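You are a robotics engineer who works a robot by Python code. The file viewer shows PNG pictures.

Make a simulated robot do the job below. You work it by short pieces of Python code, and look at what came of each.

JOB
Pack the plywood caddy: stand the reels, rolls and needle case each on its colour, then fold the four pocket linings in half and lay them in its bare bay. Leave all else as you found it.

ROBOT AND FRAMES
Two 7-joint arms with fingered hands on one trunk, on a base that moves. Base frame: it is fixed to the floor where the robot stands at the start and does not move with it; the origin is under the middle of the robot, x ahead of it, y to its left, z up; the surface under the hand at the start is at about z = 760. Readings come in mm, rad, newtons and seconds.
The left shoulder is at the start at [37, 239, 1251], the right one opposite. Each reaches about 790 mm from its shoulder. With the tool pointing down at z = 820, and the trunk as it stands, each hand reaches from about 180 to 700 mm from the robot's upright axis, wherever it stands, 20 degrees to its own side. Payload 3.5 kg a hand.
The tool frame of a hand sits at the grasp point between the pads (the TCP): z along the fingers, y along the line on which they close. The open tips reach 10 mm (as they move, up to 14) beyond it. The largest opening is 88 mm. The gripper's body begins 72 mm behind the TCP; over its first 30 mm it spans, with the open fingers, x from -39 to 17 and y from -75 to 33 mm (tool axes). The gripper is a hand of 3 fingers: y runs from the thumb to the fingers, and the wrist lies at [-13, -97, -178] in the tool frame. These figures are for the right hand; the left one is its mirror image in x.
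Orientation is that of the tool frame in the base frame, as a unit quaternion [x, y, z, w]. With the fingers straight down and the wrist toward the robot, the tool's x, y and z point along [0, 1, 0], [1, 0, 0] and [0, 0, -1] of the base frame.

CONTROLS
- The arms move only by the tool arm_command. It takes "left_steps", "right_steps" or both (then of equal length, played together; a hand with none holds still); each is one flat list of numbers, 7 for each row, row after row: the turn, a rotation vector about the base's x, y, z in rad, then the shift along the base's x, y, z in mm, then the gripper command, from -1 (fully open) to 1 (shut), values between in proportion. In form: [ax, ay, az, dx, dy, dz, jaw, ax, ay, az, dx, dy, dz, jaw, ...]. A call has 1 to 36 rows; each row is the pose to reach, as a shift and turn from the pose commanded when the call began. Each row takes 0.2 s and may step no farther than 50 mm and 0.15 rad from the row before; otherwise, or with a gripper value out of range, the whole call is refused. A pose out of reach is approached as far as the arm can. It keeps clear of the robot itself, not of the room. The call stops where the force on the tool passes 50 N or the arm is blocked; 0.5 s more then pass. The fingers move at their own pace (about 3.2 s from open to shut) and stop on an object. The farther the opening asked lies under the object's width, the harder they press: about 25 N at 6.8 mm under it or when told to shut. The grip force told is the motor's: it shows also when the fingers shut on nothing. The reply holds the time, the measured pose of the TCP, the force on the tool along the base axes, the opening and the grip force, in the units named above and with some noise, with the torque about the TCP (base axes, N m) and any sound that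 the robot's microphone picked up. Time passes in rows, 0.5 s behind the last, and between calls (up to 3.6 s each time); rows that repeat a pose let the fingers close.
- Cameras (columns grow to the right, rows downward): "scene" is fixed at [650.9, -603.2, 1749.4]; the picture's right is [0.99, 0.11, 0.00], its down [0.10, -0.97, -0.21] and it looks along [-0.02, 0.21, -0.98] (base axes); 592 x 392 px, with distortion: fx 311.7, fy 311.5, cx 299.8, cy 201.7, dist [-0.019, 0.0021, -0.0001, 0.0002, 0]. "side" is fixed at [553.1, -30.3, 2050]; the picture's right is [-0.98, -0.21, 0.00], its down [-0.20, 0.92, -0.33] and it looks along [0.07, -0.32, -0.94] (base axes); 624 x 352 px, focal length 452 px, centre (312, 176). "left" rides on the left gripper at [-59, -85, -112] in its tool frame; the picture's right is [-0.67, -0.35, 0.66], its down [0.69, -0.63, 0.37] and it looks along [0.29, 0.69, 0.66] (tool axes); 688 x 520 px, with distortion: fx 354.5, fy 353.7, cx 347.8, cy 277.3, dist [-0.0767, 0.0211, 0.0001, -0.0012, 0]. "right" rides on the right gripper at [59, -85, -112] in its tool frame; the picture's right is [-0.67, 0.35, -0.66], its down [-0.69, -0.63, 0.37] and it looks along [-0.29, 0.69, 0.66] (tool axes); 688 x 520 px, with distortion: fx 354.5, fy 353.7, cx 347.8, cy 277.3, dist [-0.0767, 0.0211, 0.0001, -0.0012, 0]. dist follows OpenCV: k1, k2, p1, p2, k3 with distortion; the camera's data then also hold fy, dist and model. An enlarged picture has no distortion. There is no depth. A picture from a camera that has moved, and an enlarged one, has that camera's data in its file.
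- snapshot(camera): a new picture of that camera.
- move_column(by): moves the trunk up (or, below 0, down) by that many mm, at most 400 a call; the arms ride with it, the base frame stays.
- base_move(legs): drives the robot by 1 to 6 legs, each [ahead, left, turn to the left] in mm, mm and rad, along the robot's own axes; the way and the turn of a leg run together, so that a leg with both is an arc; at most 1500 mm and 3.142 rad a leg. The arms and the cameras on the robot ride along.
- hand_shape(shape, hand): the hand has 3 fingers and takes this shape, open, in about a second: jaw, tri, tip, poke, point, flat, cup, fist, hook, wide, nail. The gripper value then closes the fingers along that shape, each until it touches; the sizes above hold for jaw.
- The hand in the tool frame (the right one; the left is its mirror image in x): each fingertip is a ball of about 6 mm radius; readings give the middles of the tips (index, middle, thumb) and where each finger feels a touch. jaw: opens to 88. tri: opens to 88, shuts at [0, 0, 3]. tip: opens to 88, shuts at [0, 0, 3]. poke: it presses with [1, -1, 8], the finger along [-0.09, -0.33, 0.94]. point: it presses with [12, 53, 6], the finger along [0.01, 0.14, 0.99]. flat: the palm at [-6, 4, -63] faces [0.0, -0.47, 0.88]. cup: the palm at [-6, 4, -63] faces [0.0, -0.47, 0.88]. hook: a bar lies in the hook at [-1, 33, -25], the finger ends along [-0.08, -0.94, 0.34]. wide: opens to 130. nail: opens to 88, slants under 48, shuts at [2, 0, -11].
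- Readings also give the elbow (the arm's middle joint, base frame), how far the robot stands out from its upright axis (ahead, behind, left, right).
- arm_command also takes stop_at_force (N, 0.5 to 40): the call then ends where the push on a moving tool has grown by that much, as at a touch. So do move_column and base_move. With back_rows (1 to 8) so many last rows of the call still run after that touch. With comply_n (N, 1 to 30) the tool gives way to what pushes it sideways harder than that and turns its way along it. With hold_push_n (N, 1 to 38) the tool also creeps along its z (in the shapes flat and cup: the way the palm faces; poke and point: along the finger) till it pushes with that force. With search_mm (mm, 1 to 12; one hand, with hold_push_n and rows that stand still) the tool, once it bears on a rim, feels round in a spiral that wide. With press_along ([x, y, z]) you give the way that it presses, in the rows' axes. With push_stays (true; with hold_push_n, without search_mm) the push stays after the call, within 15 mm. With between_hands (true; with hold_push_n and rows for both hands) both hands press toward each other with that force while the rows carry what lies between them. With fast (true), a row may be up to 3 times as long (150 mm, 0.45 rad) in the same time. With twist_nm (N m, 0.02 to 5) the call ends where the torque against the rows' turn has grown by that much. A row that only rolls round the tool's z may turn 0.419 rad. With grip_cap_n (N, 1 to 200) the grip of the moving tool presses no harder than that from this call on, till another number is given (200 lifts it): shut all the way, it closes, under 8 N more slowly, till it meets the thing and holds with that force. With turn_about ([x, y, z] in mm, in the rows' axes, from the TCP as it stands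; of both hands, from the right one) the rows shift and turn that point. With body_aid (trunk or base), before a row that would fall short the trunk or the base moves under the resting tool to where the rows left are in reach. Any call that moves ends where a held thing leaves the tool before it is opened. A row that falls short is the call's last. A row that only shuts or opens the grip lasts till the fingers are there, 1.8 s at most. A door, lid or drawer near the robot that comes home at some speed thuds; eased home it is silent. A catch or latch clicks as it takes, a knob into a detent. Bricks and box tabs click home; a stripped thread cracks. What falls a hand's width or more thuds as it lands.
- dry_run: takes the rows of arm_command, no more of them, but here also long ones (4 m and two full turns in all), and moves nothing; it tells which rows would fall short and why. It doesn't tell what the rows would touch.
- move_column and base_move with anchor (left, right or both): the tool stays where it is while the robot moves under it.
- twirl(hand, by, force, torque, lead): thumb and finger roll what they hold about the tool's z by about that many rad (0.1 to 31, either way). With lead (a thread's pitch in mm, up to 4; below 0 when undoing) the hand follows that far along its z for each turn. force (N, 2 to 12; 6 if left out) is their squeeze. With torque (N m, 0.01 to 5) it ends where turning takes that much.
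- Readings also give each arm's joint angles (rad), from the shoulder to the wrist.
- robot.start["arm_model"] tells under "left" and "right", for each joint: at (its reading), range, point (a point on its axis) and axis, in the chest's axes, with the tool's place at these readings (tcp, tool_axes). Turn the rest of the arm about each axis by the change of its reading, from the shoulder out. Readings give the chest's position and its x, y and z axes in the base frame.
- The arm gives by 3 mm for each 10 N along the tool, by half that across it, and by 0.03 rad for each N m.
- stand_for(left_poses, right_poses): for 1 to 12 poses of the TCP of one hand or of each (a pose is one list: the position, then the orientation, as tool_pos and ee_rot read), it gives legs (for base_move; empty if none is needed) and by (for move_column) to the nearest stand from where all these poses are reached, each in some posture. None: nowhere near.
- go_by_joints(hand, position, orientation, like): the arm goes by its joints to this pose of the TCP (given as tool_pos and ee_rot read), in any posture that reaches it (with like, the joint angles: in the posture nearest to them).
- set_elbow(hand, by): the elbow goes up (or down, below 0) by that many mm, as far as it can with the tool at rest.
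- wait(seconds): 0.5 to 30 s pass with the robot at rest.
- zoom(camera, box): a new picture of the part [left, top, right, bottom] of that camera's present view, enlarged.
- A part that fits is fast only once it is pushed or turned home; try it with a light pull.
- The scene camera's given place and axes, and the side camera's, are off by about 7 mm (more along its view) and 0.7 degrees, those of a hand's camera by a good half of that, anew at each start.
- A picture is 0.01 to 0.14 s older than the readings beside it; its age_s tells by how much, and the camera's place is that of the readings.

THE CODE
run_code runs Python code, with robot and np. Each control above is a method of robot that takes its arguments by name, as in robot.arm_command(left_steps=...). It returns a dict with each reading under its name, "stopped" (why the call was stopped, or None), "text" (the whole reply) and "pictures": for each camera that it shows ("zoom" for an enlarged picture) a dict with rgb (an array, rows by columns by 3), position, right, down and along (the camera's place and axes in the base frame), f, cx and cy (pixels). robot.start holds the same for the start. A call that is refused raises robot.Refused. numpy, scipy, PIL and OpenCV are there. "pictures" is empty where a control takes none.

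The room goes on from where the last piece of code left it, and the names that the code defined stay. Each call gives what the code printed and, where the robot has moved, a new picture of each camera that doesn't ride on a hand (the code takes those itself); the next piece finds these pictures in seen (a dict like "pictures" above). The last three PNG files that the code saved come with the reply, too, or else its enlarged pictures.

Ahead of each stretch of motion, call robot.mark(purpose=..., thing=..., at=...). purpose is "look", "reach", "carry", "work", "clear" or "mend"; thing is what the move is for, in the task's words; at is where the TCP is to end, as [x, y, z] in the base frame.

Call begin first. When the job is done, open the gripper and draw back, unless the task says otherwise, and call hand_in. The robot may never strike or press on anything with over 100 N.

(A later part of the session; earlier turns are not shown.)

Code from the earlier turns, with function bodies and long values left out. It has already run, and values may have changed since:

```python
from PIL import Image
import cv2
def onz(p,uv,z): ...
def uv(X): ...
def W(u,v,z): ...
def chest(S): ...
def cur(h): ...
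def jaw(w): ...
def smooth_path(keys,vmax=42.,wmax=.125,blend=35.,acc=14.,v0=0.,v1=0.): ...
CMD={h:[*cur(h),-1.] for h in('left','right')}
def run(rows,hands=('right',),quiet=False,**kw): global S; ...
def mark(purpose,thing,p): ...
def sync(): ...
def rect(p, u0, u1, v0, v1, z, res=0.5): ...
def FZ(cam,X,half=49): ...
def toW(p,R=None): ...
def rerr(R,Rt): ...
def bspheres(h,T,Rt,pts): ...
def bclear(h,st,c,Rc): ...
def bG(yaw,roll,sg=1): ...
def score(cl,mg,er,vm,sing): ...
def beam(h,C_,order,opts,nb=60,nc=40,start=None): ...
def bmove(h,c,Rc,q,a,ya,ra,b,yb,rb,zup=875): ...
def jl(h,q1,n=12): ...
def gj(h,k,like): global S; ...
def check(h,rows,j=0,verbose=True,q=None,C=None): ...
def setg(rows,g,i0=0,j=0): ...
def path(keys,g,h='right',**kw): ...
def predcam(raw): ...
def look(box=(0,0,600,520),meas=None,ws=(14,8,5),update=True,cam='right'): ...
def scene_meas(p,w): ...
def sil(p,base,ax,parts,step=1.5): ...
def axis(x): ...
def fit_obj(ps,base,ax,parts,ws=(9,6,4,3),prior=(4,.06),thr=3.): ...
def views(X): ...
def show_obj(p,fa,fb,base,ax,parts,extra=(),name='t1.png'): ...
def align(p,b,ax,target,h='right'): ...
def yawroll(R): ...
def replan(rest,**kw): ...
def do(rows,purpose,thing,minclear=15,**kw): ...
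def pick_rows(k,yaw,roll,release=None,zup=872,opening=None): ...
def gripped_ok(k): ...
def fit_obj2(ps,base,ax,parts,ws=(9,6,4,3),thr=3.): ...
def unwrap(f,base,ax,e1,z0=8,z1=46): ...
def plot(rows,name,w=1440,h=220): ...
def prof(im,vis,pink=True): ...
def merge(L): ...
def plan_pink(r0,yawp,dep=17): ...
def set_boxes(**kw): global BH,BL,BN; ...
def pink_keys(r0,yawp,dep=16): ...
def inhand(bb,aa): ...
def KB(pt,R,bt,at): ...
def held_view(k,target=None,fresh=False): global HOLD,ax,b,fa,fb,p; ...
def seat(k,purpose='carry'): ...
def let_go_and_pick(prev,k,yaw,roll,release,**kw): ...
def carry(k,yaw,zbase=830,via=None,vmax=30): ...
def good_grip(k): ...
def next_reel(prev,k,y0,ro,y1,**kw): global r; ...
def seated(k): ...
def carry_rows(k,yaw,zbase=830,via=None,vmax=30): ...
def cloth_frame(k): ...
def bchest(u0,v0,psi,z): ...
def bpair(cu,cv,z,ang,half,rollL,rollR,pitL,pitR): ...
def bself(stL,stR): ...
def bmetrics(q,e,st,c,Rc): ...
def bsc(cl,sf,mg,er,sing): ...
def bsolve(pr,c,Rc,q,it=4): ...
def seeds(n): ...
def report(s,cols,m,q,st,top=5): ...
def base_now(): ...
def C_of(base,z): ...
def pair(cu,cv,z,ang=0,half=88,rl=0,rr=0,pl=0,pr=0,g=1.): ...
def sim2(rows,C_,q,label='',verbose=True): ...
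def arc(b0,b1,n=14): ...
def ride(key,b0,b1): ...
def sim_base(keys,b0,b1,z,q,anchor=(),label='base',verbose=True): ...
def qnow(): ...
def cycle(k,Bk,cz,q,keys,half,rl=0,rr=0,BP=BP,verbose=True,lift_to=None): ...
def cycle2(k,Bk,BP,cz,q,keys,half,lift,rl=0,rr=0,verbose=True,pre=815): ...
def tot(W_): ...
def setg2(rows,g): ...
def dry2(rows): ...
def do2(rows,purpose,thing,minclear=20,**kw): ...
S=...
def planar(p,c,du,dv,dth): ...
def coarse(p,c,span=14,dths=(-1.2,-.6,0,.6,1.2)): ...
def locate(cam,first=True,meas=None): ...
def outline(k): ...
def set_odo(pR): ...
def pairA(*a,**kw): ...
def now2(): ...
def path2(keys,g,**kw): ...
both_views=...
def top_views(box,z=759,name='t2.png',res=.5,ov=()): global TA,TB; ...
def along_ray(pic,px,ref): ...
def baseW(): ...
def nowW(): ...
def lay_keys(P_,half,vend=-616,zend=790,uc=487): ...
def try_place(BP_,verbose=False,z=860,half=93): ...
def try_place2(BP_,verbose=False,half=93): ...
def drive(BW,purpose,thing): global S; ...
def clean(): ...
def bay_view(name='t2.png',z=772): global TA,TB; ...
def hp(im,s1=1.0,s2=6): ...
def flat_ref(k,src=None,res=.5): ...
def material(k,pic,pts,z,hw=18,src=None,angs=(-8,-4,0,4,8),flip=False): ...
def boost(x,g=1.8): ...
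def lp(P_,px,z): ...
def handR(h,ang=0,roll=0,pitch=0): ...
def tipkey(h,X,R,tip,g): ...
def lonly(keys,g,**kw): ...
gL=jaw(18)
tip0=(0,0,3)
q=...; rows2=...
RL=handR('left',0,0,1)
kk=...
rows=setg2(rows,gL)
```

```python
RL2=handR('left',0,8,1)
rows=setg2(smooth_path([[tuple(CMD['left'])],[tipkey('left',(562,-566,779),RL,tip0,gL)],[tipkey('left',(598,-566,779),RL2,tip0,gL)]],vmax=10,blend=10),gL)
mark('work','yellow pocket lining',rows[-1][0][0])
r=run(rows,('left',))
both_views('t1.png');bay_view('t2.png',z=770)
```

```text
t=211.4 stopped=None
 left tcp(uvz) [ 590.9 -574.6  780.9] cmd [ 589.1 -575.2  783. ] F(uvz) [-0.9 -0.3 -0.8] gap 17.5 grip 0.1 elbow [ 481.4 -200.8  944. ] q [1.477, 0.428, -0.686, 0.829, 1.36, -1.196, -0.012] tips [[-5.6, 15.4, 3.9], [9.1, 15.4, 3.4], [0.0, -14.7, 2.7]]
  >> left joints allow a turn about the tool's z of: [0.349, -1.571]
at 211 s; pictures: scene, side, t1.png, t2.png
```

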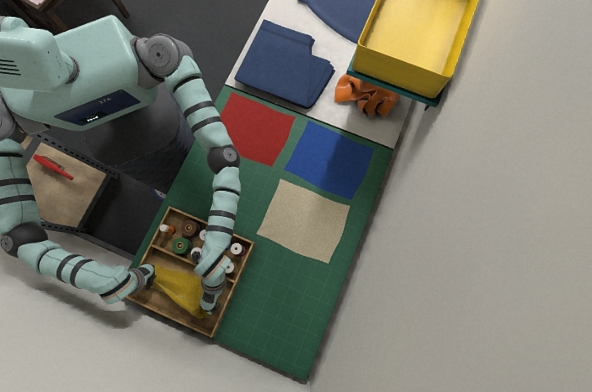

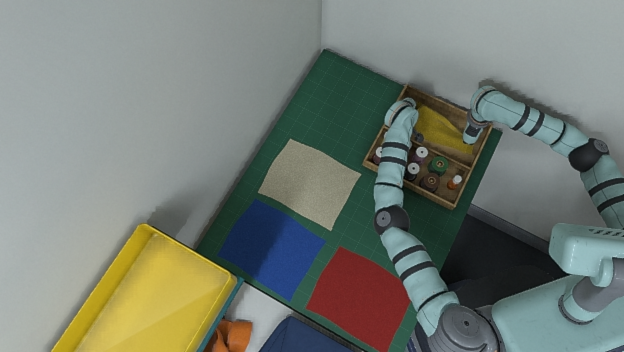

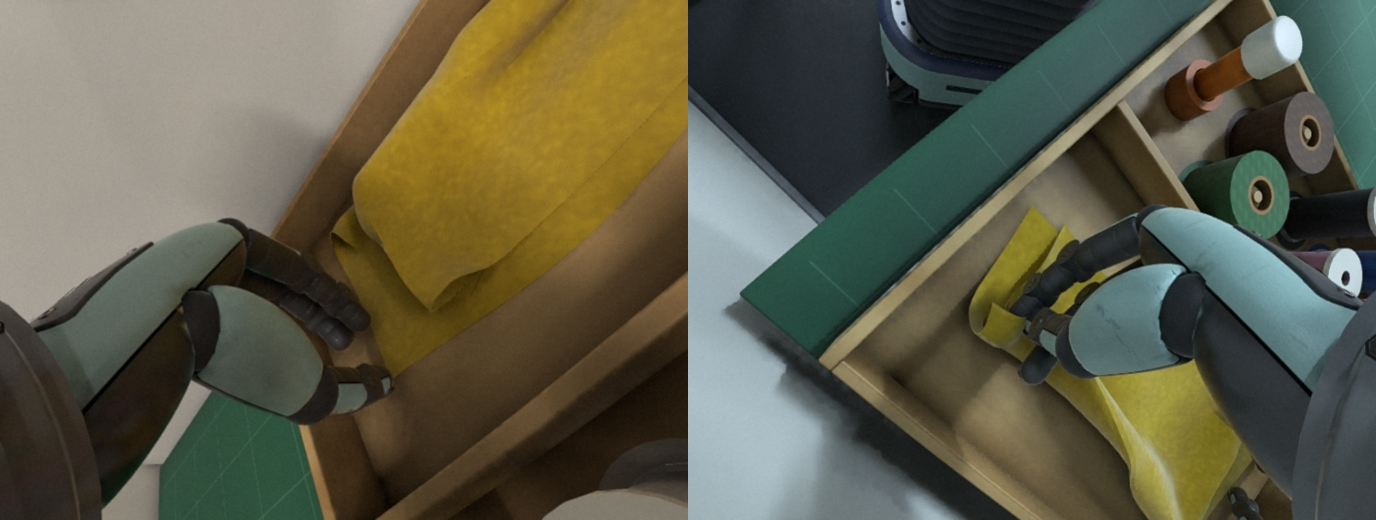

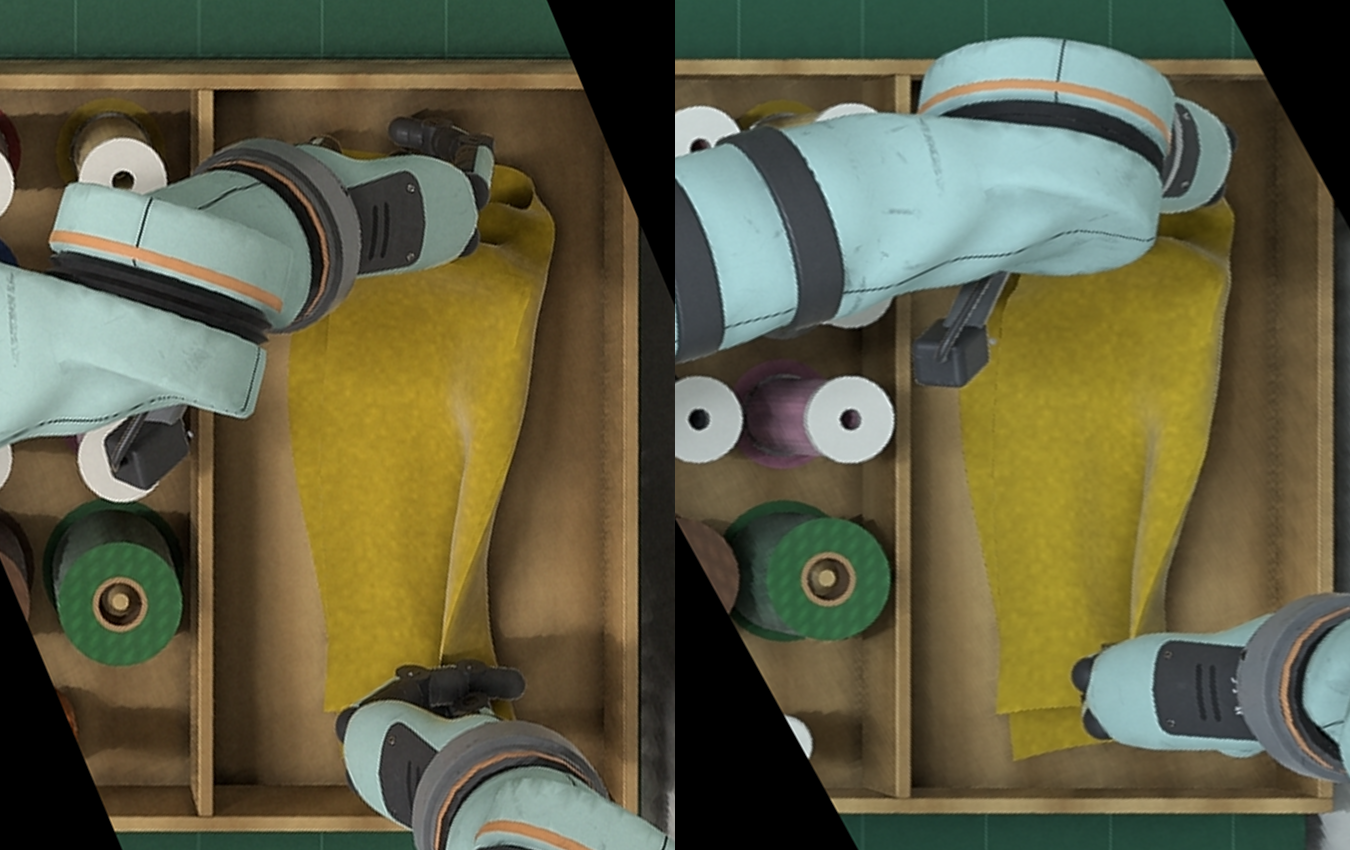

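```python
a=robot.zoom(camera='left',box=[300,160,560,400])['pictures']['zoom'];b_=robot.zoom(camera='right',box=[400,380,620,520])['pictures']['zoom']
Image.fromarray(boost(a['rgb'],1.9)).resize((1200,900),Image.LANCZOS).save('t1.png');Image.fromarray(boost(b_['rgb'],1.2)).resize((1200,900),Image.LANCZOS).save('t2.png')
c=W(575,-605,775);TA=FZ('scene',c,26);TB=FZ('side',c,28)
Image.fromarray(np.hstack([cv2.resize(boost(TA['rgb'],1.4),(900,900*TA['rgb'].shape[0]//TA['rgb'].shape[1]))[:500],cv2.resize(boost(TB['rgb'],1.3),(900,900*TB['rgb'].shape[0]//TB['rgb'].shape[1]))[:500]])).save('t3.png')
ZL,ZR=predcam(a),predcam(b_)
```

```text
at 211 s; pictures: t1.png, t2.png, t3.png
```

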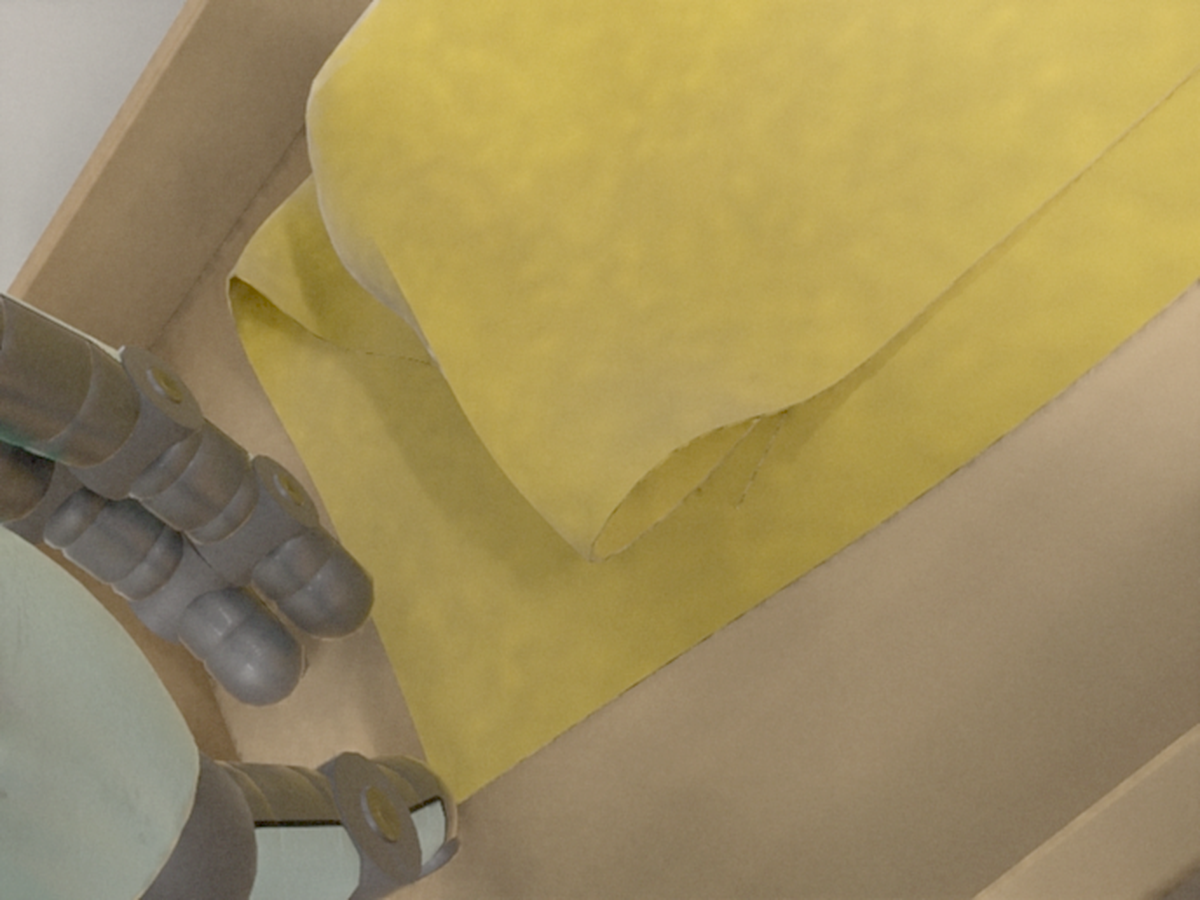

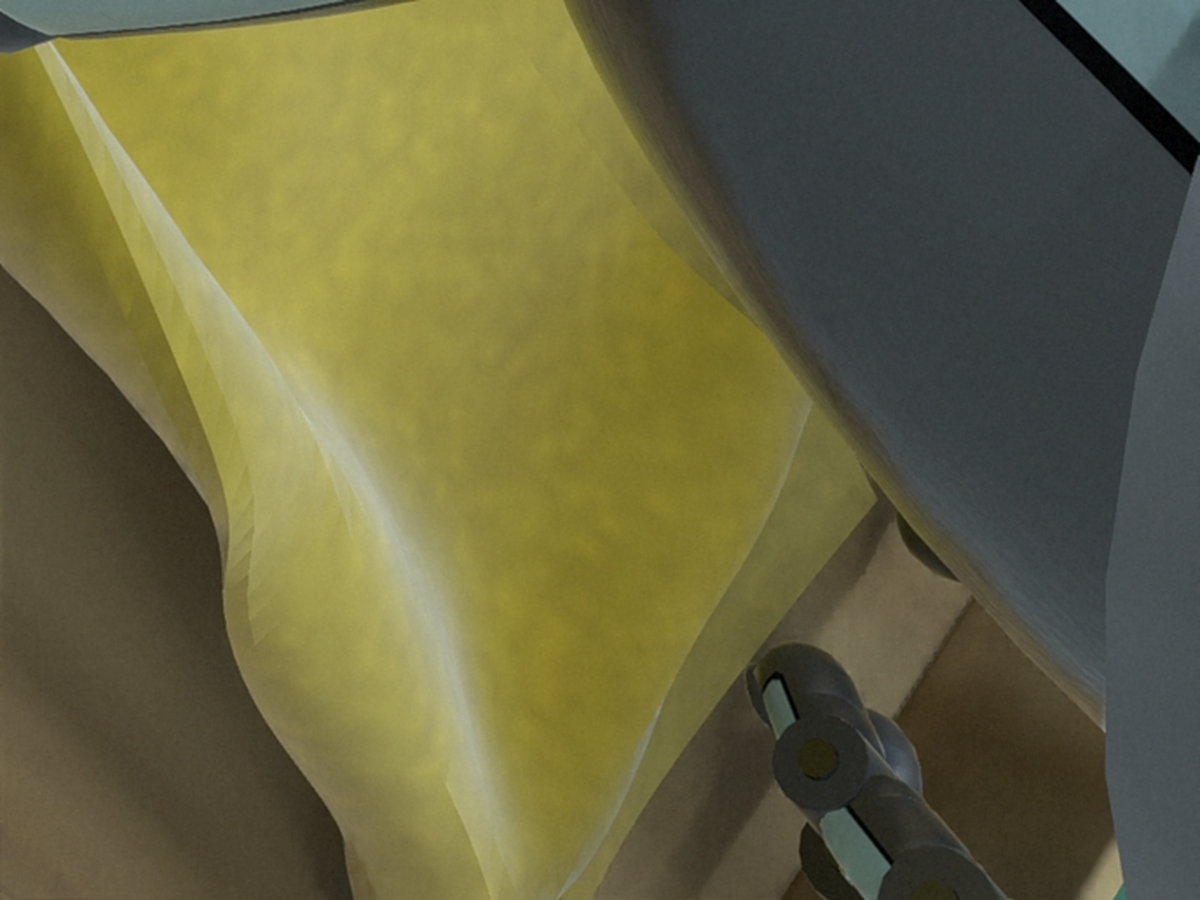

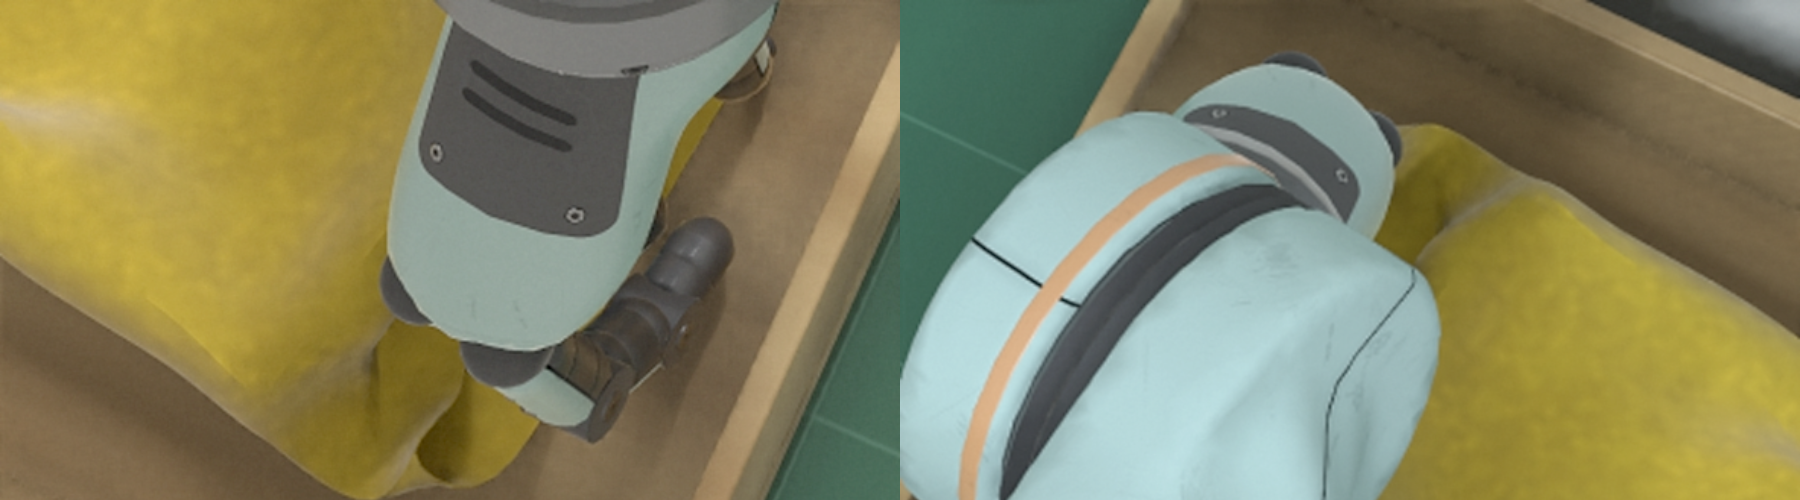

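```python
for n_,px,zs in [('curl',(233,278),(774,778,782)),('curl foot',(245,350),(767,)),('top side',(330,343),(769,)),('top side2',(430,362),(769,)),('lower corner',(458,805),(767,)),('nose',(592,560),(776,)),('corner',(740,503),(768,)),('ridge',(310,180),(778,)),('dcone',(315,85),(782,)),('low edge',(1200,278),(767,))]:
    print(n_,[lp(ZL,px,z) for z in zs])
s_=TA['rgb'].shape[1]/900
for px in [(425,445),(450,478),(480,480),(530,432),(385,492),(300,455),(150,350)]:
    print(px,[uv(onz(TA,np.array(px)*s_,z)[0]).round(1).tolist() for z in(768,778)])
Image.fromarray(boost(rect(TA,540,630,-670,-570,774,.12)[0],1.4)).save('t1.png')
```

```text
curl [[586.1, -639.1, 774.0], [583.8, -633.1, 778.0], [581.5, -627.2, 782.0]]
curl foot [[594.8, -634.7, 767.0]]
top side [[580.3, -616.4, 769.0]]
top side2 [[569.4, -597.5, 769.0]]
lower corner [[598.7, -549.5, 767.0]]
nose [[564.6, -553.0, 776.0]]
corner [[551.3, -550.5, 768.0]]
ridge [[564.6, -631.7, 778.0]]
dcone [[554.0, -638.9, 782.0]]
low edge [[511.4, -535.6, 767.0]]
(425, 445) [[577.3, -629.2, 768.0], [579.5, -626.7, 778.0]]
(450, 478) [[583.8, -632.4, 768.0], [585.9, -629.9, 778.0]]
(480, 480) [[588.8, -630.7, 768.0], [590.9, -628.2, 778.0]]
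(530, 432) [[593.4, -620.1, 768.0], [595.4, -617.8, 778.0]]
(385, 492) [[574.4, -638.9, 768.0], [576.6, -636.3, 778.0]]
(300, 455) [[557.9, -639.1, 768.0], [560.3, -636.6, 778.0]]
(150, 350) [[525.7, -633.6, 768.0], [528.4, -631.1, 778.0]]
at 211 s; pictures: t1.png
```

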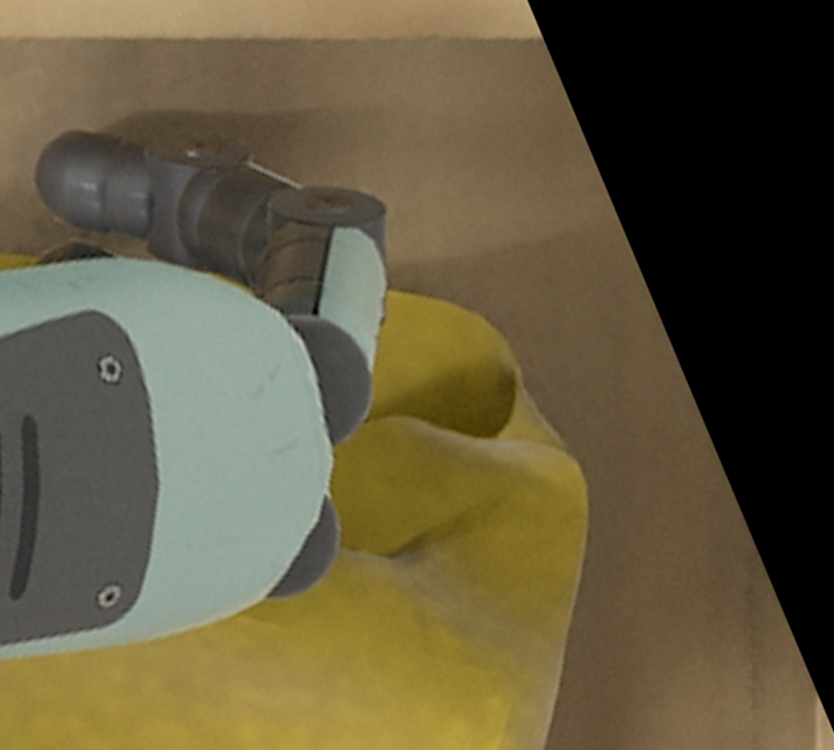

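```python
sync();print(uv(toW(*cur('left'))[0]))
RL=handR('left',0,4,0)
kA=tipkey('left',(586,-574,776),RL,tip0,gL)
rows=setg2(smooth_path([[tuple(CMD['left'])],[tipkey('left',(590,-572,778),RL,tip0,gL)],[kA]],vmax=10,blend=4),gL)
mark('mend','yellow pocket lining',kA[0]);r=run(rows,('left',))
kB=tipkey('left',(587,-549,776),RL,tip0,gL)
rows=[[kA]]*4+smooth_path([[kA],[kB]],vmax=7)
mark('work','yellow pocket lining',kB[0]);r=run(setg2(rows,gL),('left',),hold_push_n=5,press_along=[0,0,-1])
both_views('t1.png');bay_view('t2.png',z=770)
```

```text
[ 599.4 -565.4  779.8]
t=212.2 stopped=None
 left tcp(uvz) [ 577.3 -583.   780.5] cmd [ 577.1 -583.   780.1] F(uvz) [ 0.1 -0.7  0.5] gap 17.5 grip 0.1 elbow [ 472.5 -212.9  949. ] q [1.504, 0.384, -0.667, 0.752, 1.408, -1.216, -0.026] tips [[-5.6, 15.4, 3.9], [9.1, 15.4, 3.4], [0.0, -14.7, 2.7]]
  >> left joints allow a turn about the tool's z of: [0.175, -1.396]
t=214.3 stopped=None
 left tcp(uvz) [ 577.6 -558.1  778.5] cmd [ 577.6 -558.1  778.5] F(uvz) [-0.2 -1.3  6.5] gap 18.5 grip 0.1 elbow [ 489.9 -183.7  932. ] q [1.417, 0.471, -0.665, 0.951, 1.403, -1.26, 0.065] tips [[-5.6, 15.4, 3.9], [9.1, 15.4, 3.4], [-1.5, -16.0, 2.3]]
  >> left joints allow a turn about the tool's z of: [0.349, -1.571]
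at 215 s; pictures: scene, side, t1.png, t2.png
```

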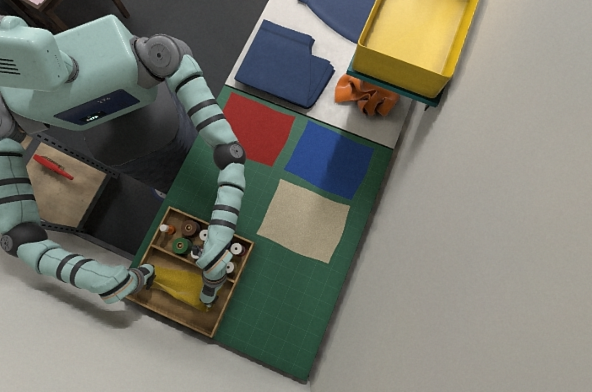

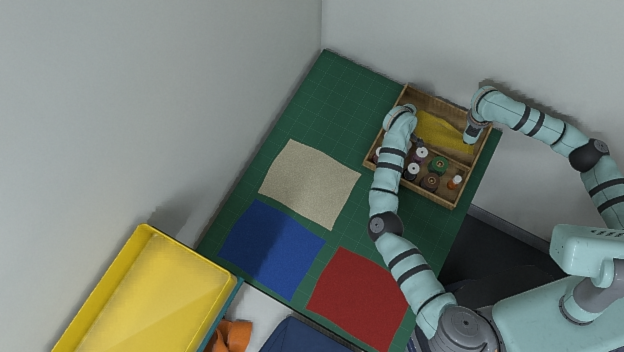

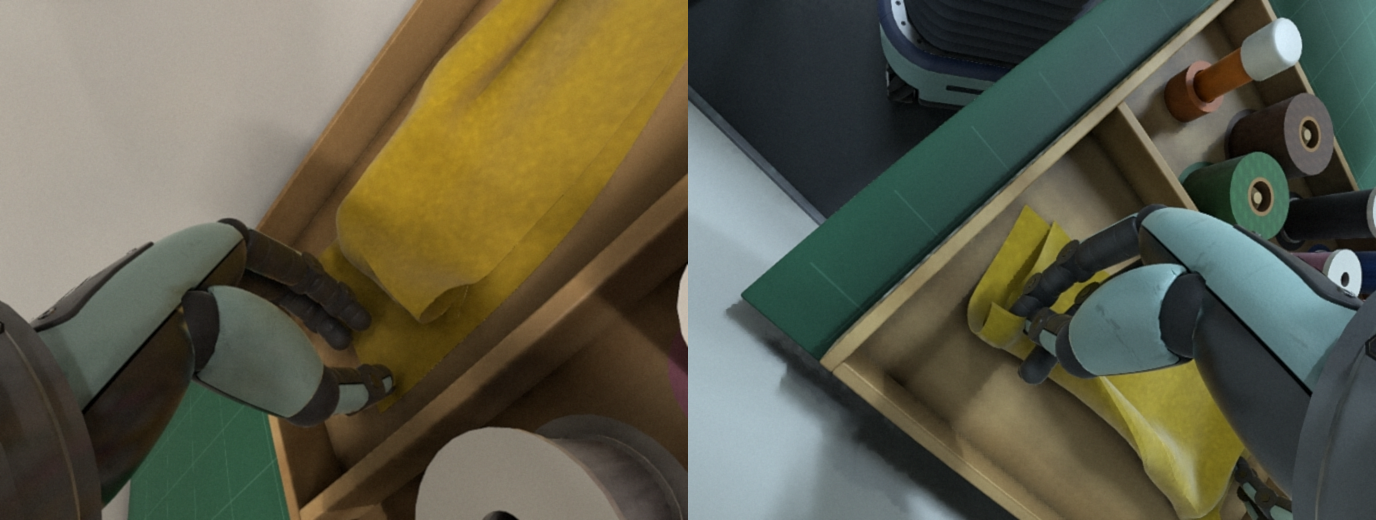

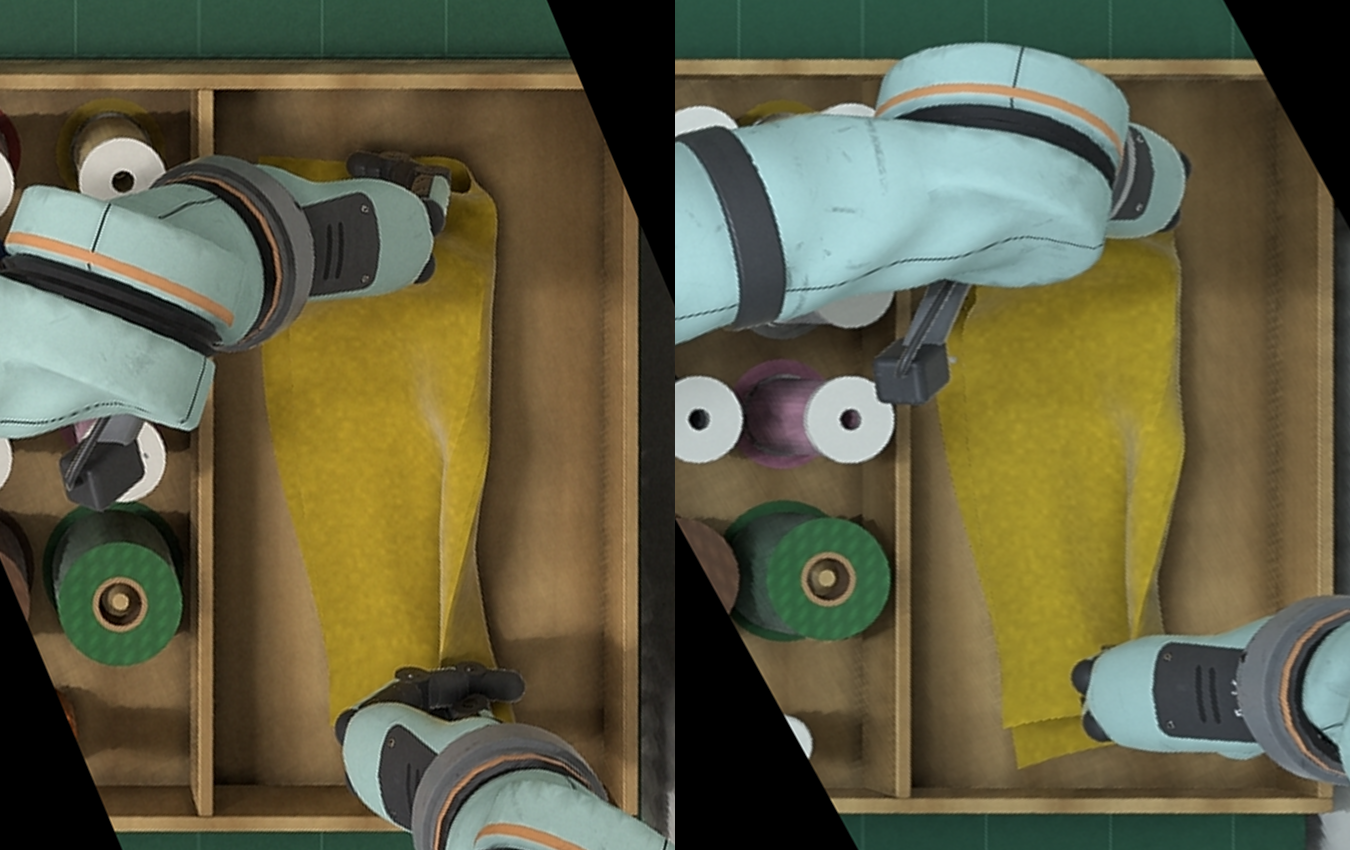

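```python
c=W(580,-600,775);TA=FZ('scene',c,26);Image.fromarray(boost(rect(TA,540,630,-650,-550,776,.12)[0],1.4)).save('t3.png')
gL=jaw(28);RL=handR('left',3,12,5)
kk=[tipkey('left',(587,-556,799),handR('left',0,6,1),tip0,gL),tipkey('left',(585,-606,799),RL,tip0,gL),tipkey('left',(583,-607,776.5),RL,tip0,gL)]
rows=lonly(kk,gL,vmax=20,blend=12)
for i in range(2): rows[i][0]=rows[i][0][:2]+(jaw(18),)
q,w=sim2(rows,chest(S),qnow(),'reach');print(dry2(rows))
print([uv(toW(*r_[0][:2])[0]).round().tolist() for r_ in rows])
```

```text
reach    n 6 cl 35 self 56 mg 0.41 er 0.0 sg 1.31 v 0.08 L [1.53, 0.31, -0.73, 0.71, 1.18, -1.02, 0.04] [ 459. -230.  947.] R [1.54, 0.56, -0.93, 1.18, 2.03, -2.12, -0.78] [ 108. -591.  968.]
True
[[586.0, -552.0, 787.0], [586.0, -560.0, 802.0], [586.0, -579.0, 802.0], [585.0, -599.0, 802.0], [583.0, -606.0, 790.0], [582.0, -607.0, 779.0]]
at 215 s; pictures: scene, side, t3.png
```

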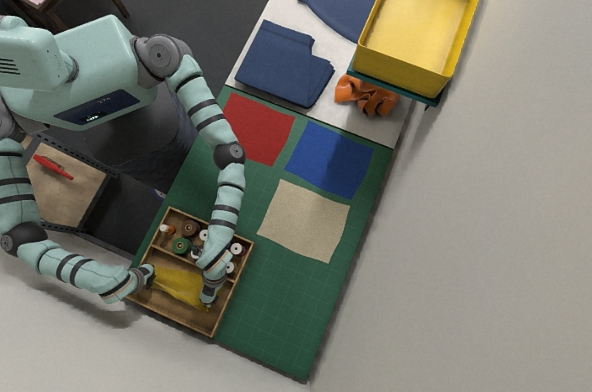

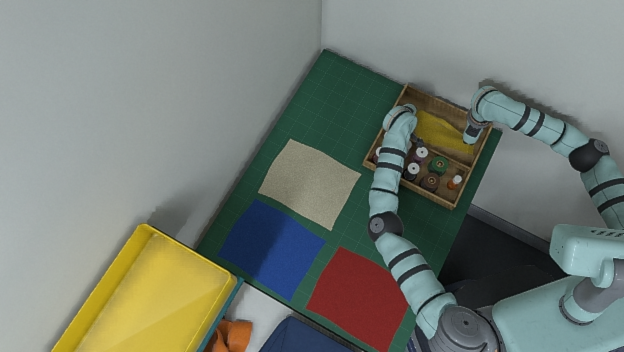

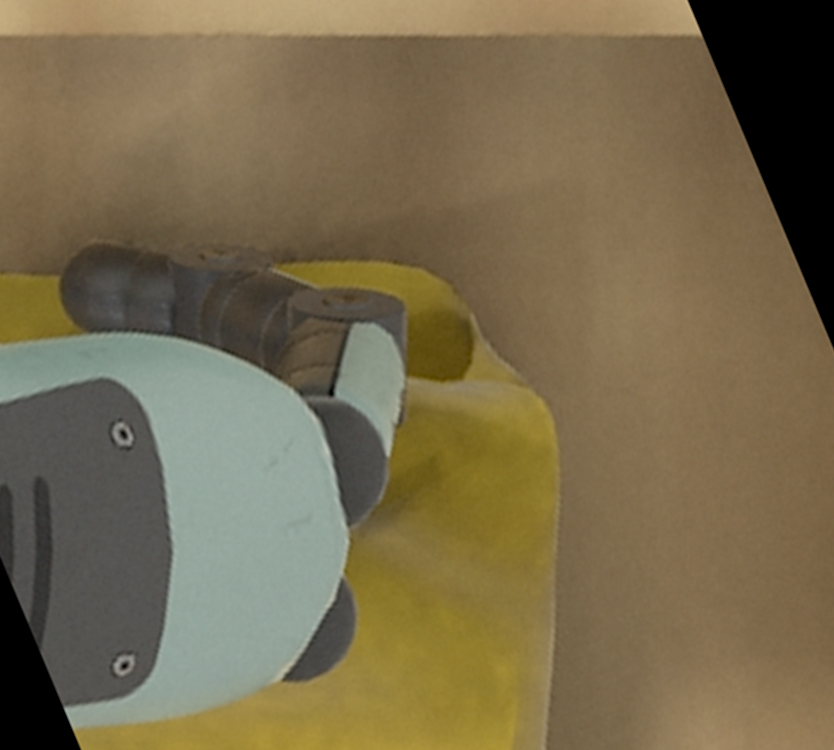

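```python
mark('reach','yellow pocket lining',rows[-1][0][0]);r=run([[r_[0]] for r_ in rows],('left',))
both_views('t1.png')
a=robot.zoom(camera='left',box=[270,230,490,440])['pictures']['zoom'];Image.fromarray(boost(a['rgb'],1.9)).resize((1200,900),Image.LANCZOS).save('t2.png');ZL=predcam(a)
TA=FZ('scene',c,26);Image.fromarray(boost(rect(TA,540,630,-650,-550,776,.12)[0],1.4)).save('t3.png')
```

```text
t=216.5 stopped=None
 left tcp(uvz) [ 573.9 -615.8  779.4] cmd [ 573.1 -615.7  780.5] F(uvz) [-0.1  0.2  5.4] gap 28.7 grip 0.0 elbow [ 455.5 -229.4  949. ] q [1.529, 0.314, -0.728, 0.714, 1.183, -1.038, 0.035] tips [[-4.8, 20.2, 2.6], [9.0, 19.9, 3.9], [0.6, -20.0, 2.6]]
  >> left_touch: [-, -, [-2.2, -23.5, 9.9]]
  >> left joints allow a turn about the tool's z of: [0.175, -0.873]
at 216 s; pictures: scene, side, t1.png, t2.png, t3.png
```

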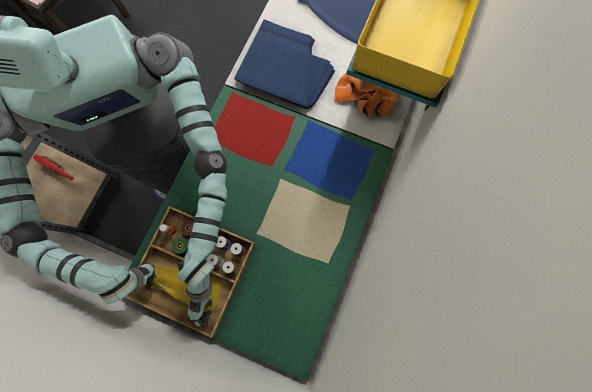

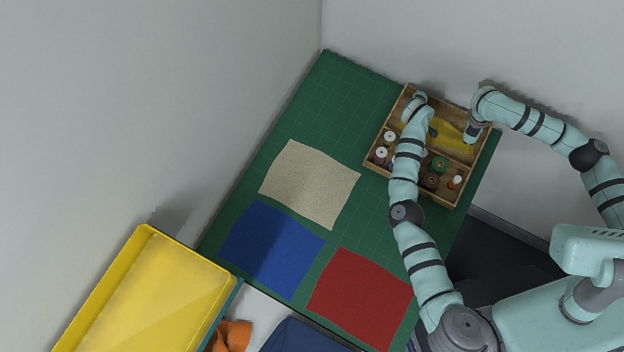

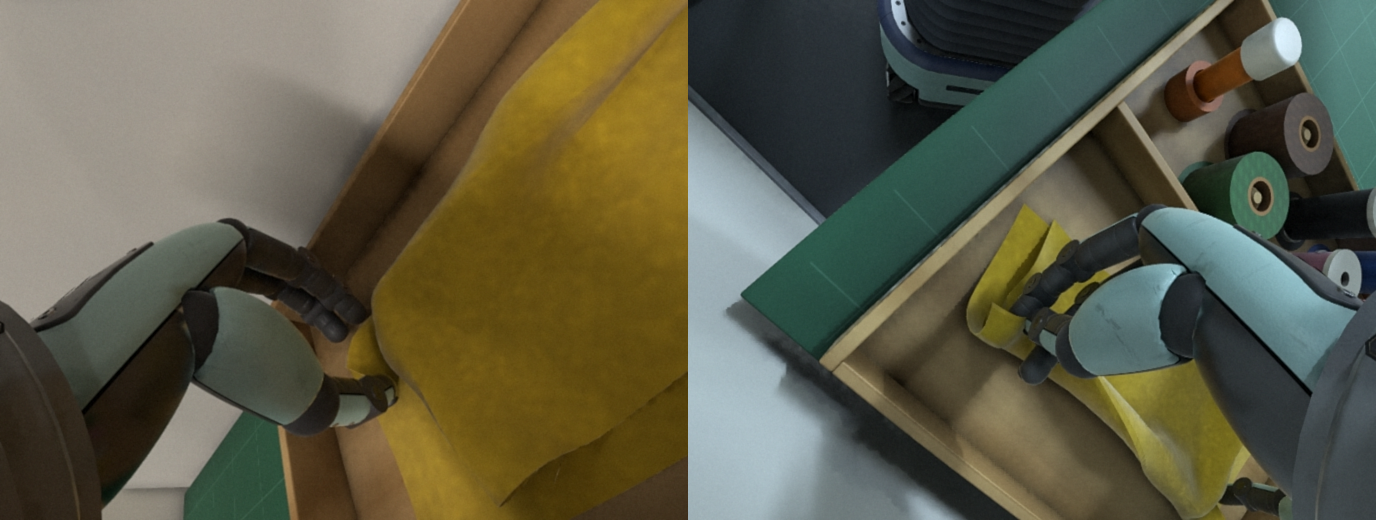

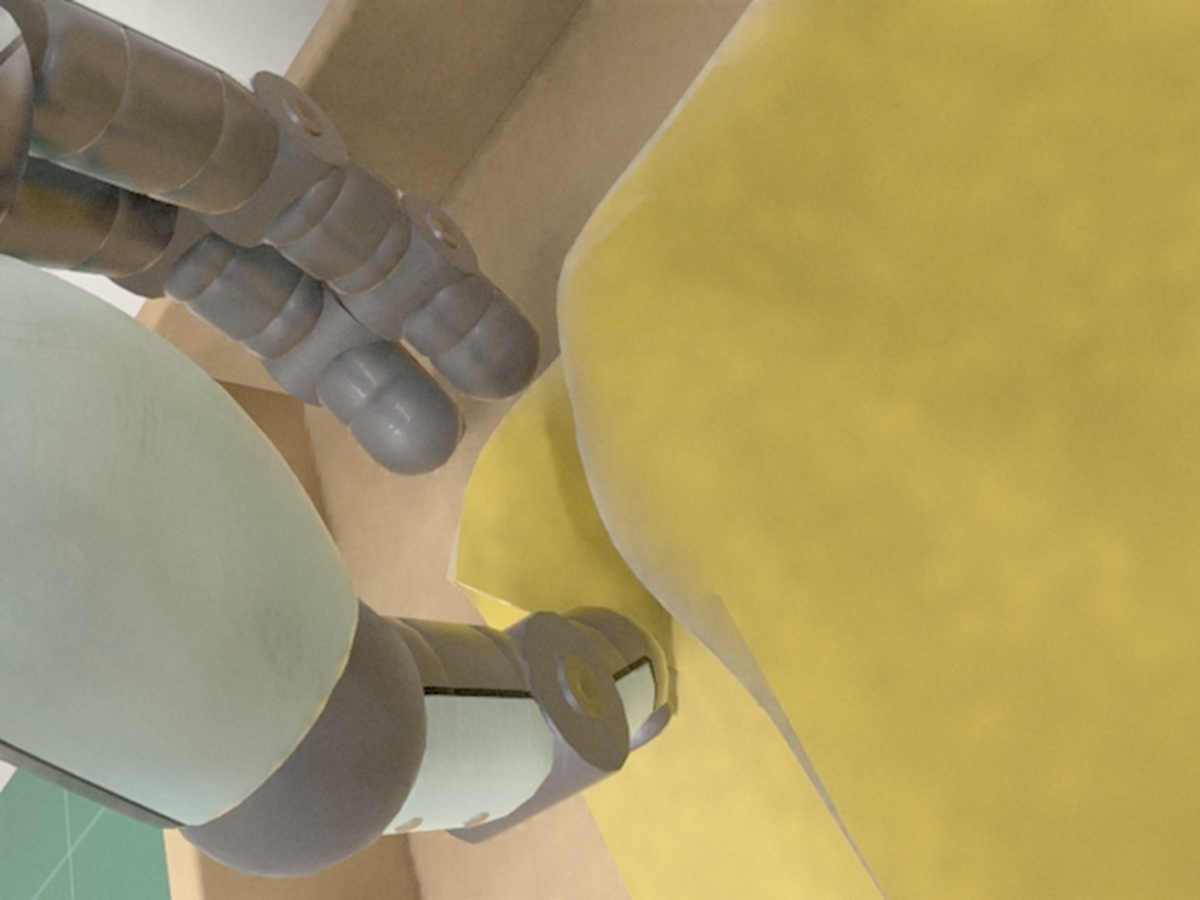

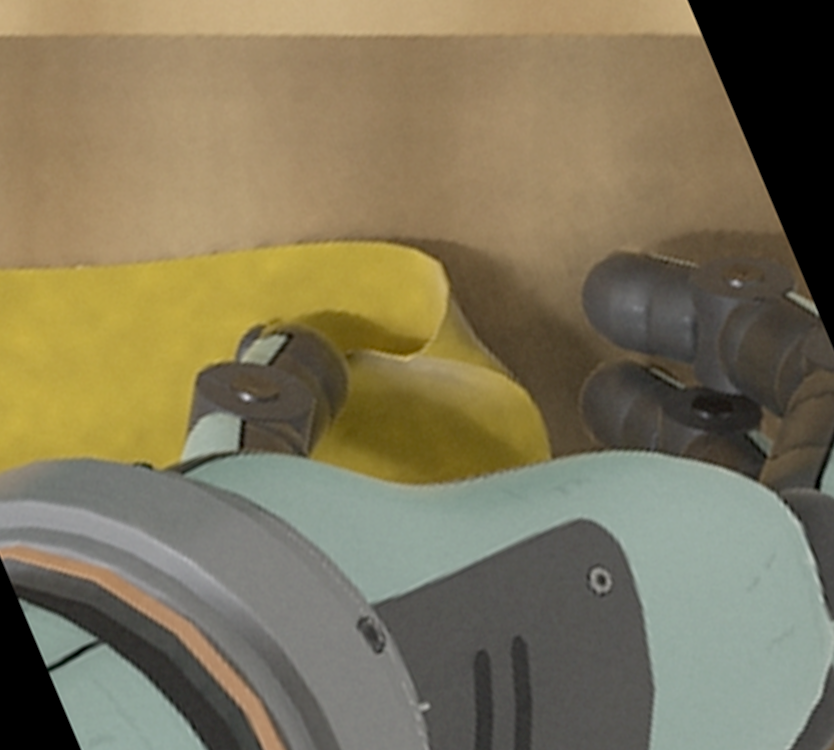

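```python
p,R,g=CMD['left'];p2=p+np.array([0,0,3.2])+W(-1,0,0)
mark('reach','yellow pocket lining',p2);r=run([[(p2,R,g)],[(p2,R,1.)],[(p2,R,1.)]],('left',))
both_views('t1.png')
a=robot.zoom(camera='left',box=[270,230,490,440])['pictures']['zoom'];Image.fromarray(boost(a['rgb'],1.9)).resize((1200,900),Image.LANCZOS).save('t2.png');ZL=predcam(a)
TA=FZ('scene',c,26);Image.fromarray(boost(rect(TA,540,630,-650,-550,776,.12)[0],1.4)).save('t3.png')
```

```text
t=219.0 stopped=None
 left tcp(uvz) [ 573.  -615.4  781.1] cmd [ 572.1 -615.7  783.7] F(uvz) [-0.1 -0.1  0.9] gap 0.0 grip 24.5 elbow [ 458.1 -227.6  948. ] q [1.525, 0.321, -0.728, 0.737, 1.18, -1.049, 0.052] tips [[-6.3, 5.3, 4.9], [10.4, 4.0, 6.1], [-0.8, -5.0, 3.6]]
  >> left_mean force: [-0.36, -0.1, 1.47]
  >> right_mean force: [-0.92, 0.27, -0.2]
  >> left joints allow a turn about the tool's z of: [0.175, -0.873]
at 219 s; pictures: scene, side, t1.png, t2.png, t3.png
```

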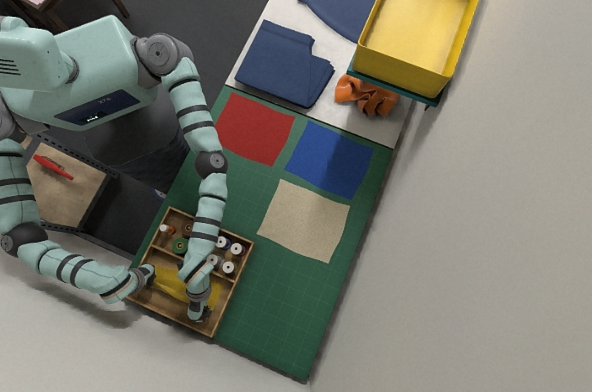

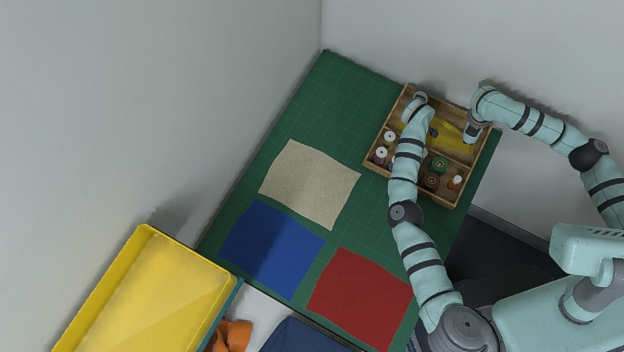

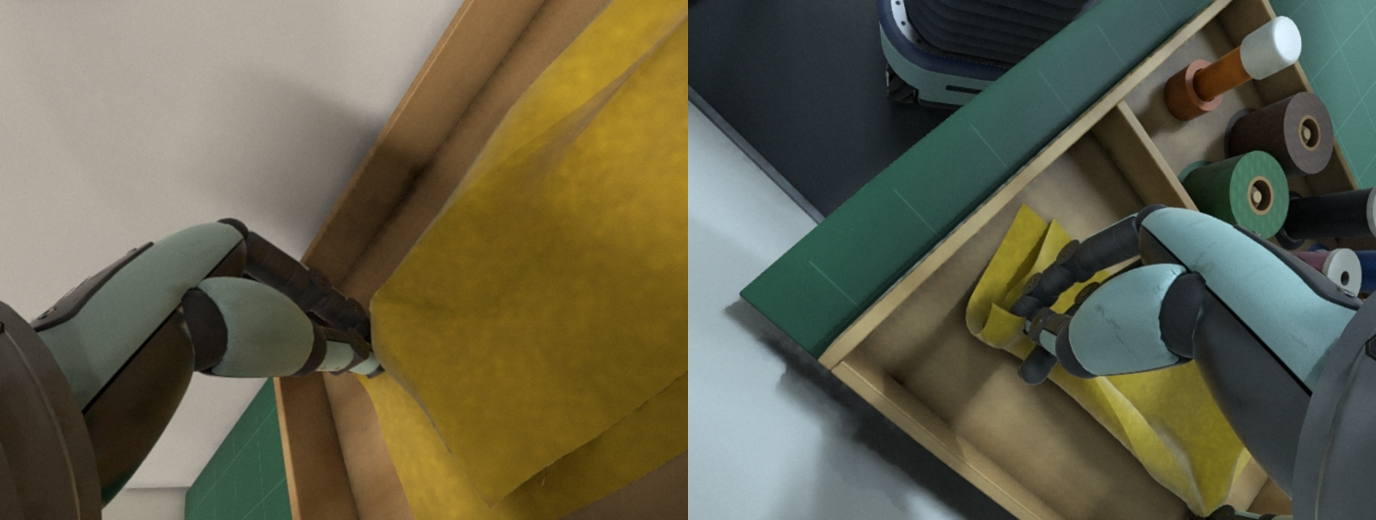

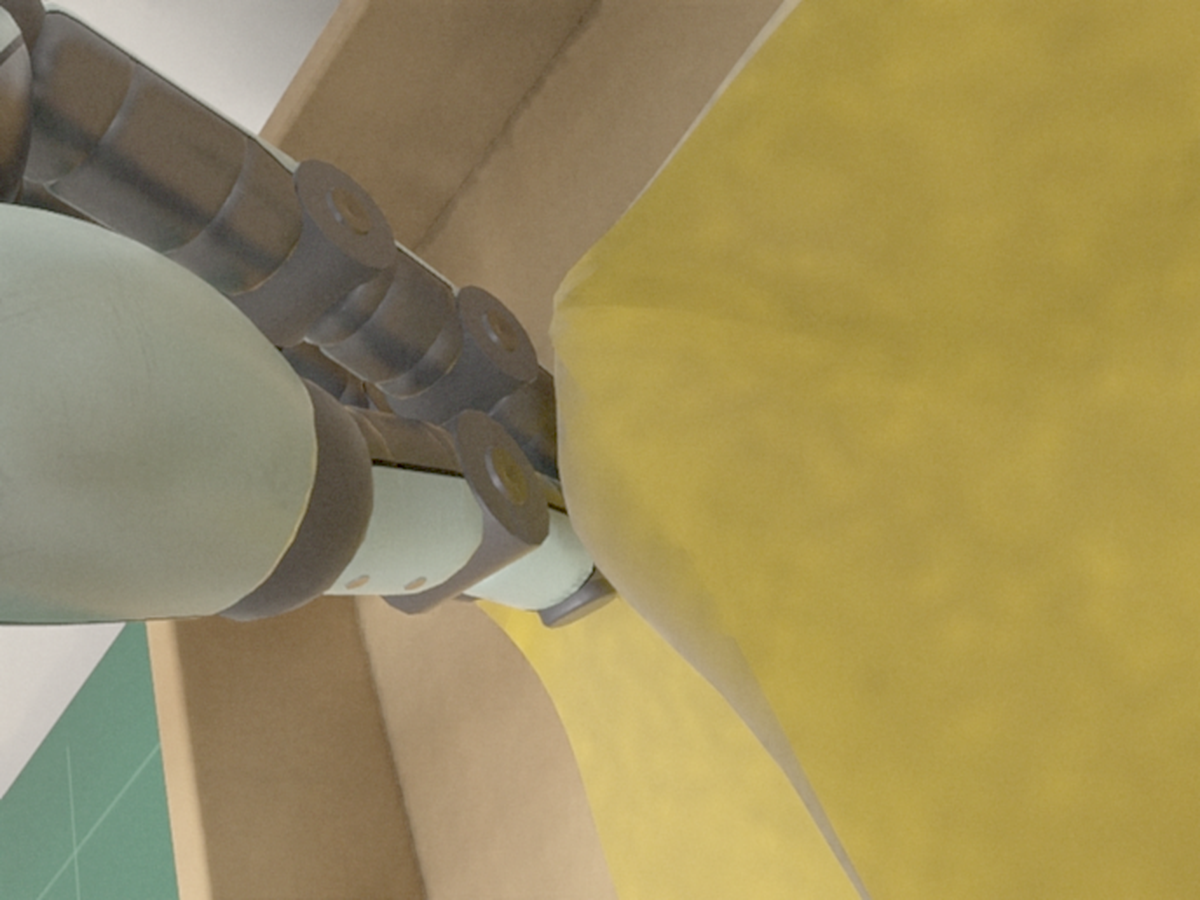

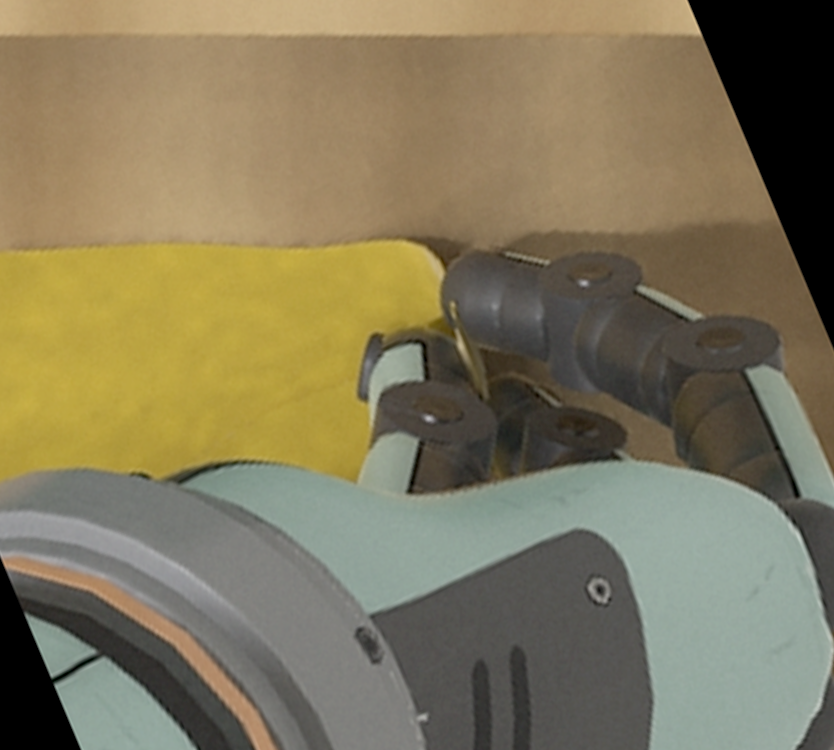

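```python
sync();print([uv(k[0]).round(1) for k in nowW()])
keys=[pairA(489,-609,806,2,99,12,0,8,34),pairA(494,-613,840,2,102,14,0,14,35),pairA(495,-615,872,2,104,15,0,18,36)]
rows=path2(keys,1.,vmax=16,blend=15)
r=do2(rows,'mend','yellow pocket lining')
both_views('t1.png');bay_view('t2.png',z=790)
```

```text
[array([ 582.3, -606.4,  780. ]), array([ 390.2, -610.5,  796.8])]
mend     n 7 cl 33 self 61 mg 0.45 er 0.0 sg 1.25 v 0.06 L [1.51, 0.45, -0.67, 1.0, 1.12, -0.98, 0.13] [ 491. -200.  954.] R [1.68, 0.62, -0.95, 1.18, 2.2, -2.25, -0.68] [ 112. -598. 1016.]
t=220.9 stopped=None
 left tcp(uvz) [ 589.7 -620.1  873.9] cmd [ 589.5 -620.6  873.1] F(uvz) [ 3.4 -7.1 -0.5] gap 0.0 grip 24.9 elbow [ 487.9 -197.9  955. ] q [1.503, 0.457, -0.653, 1.007, 1.115, -0.998, 0.134] tips [[-6.1, 3.5, 3.5], [10.2, 4.2, 5.2], [1.3, -6.3, 3.9]]
 right tcp(uvz) [ 382.2 -623.4  873.4] cmd [ 381.6 -623.7  873.1] F(uvz) [ 0.9 -0.5  0. ] gap 0.0 grip 24.8 elbow [ 108.7 -595.8 1020. ] q [1.693, 0.618, -0.962, 1.183, 2.204, -2.243, -0.672] tips [[7.6, 11.7, 1.4], [-7.9, -9.0, -2.9], [-0.2, 9.9, -2.9]]
  >> left joints allow a turn about the tool's z of: [0.524, -1.222]
  >> right joints allow a turn about the tool's z of: [4.014, -1.222]
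at 222 s; pictures: scene, side, t1.png, t2.png
```

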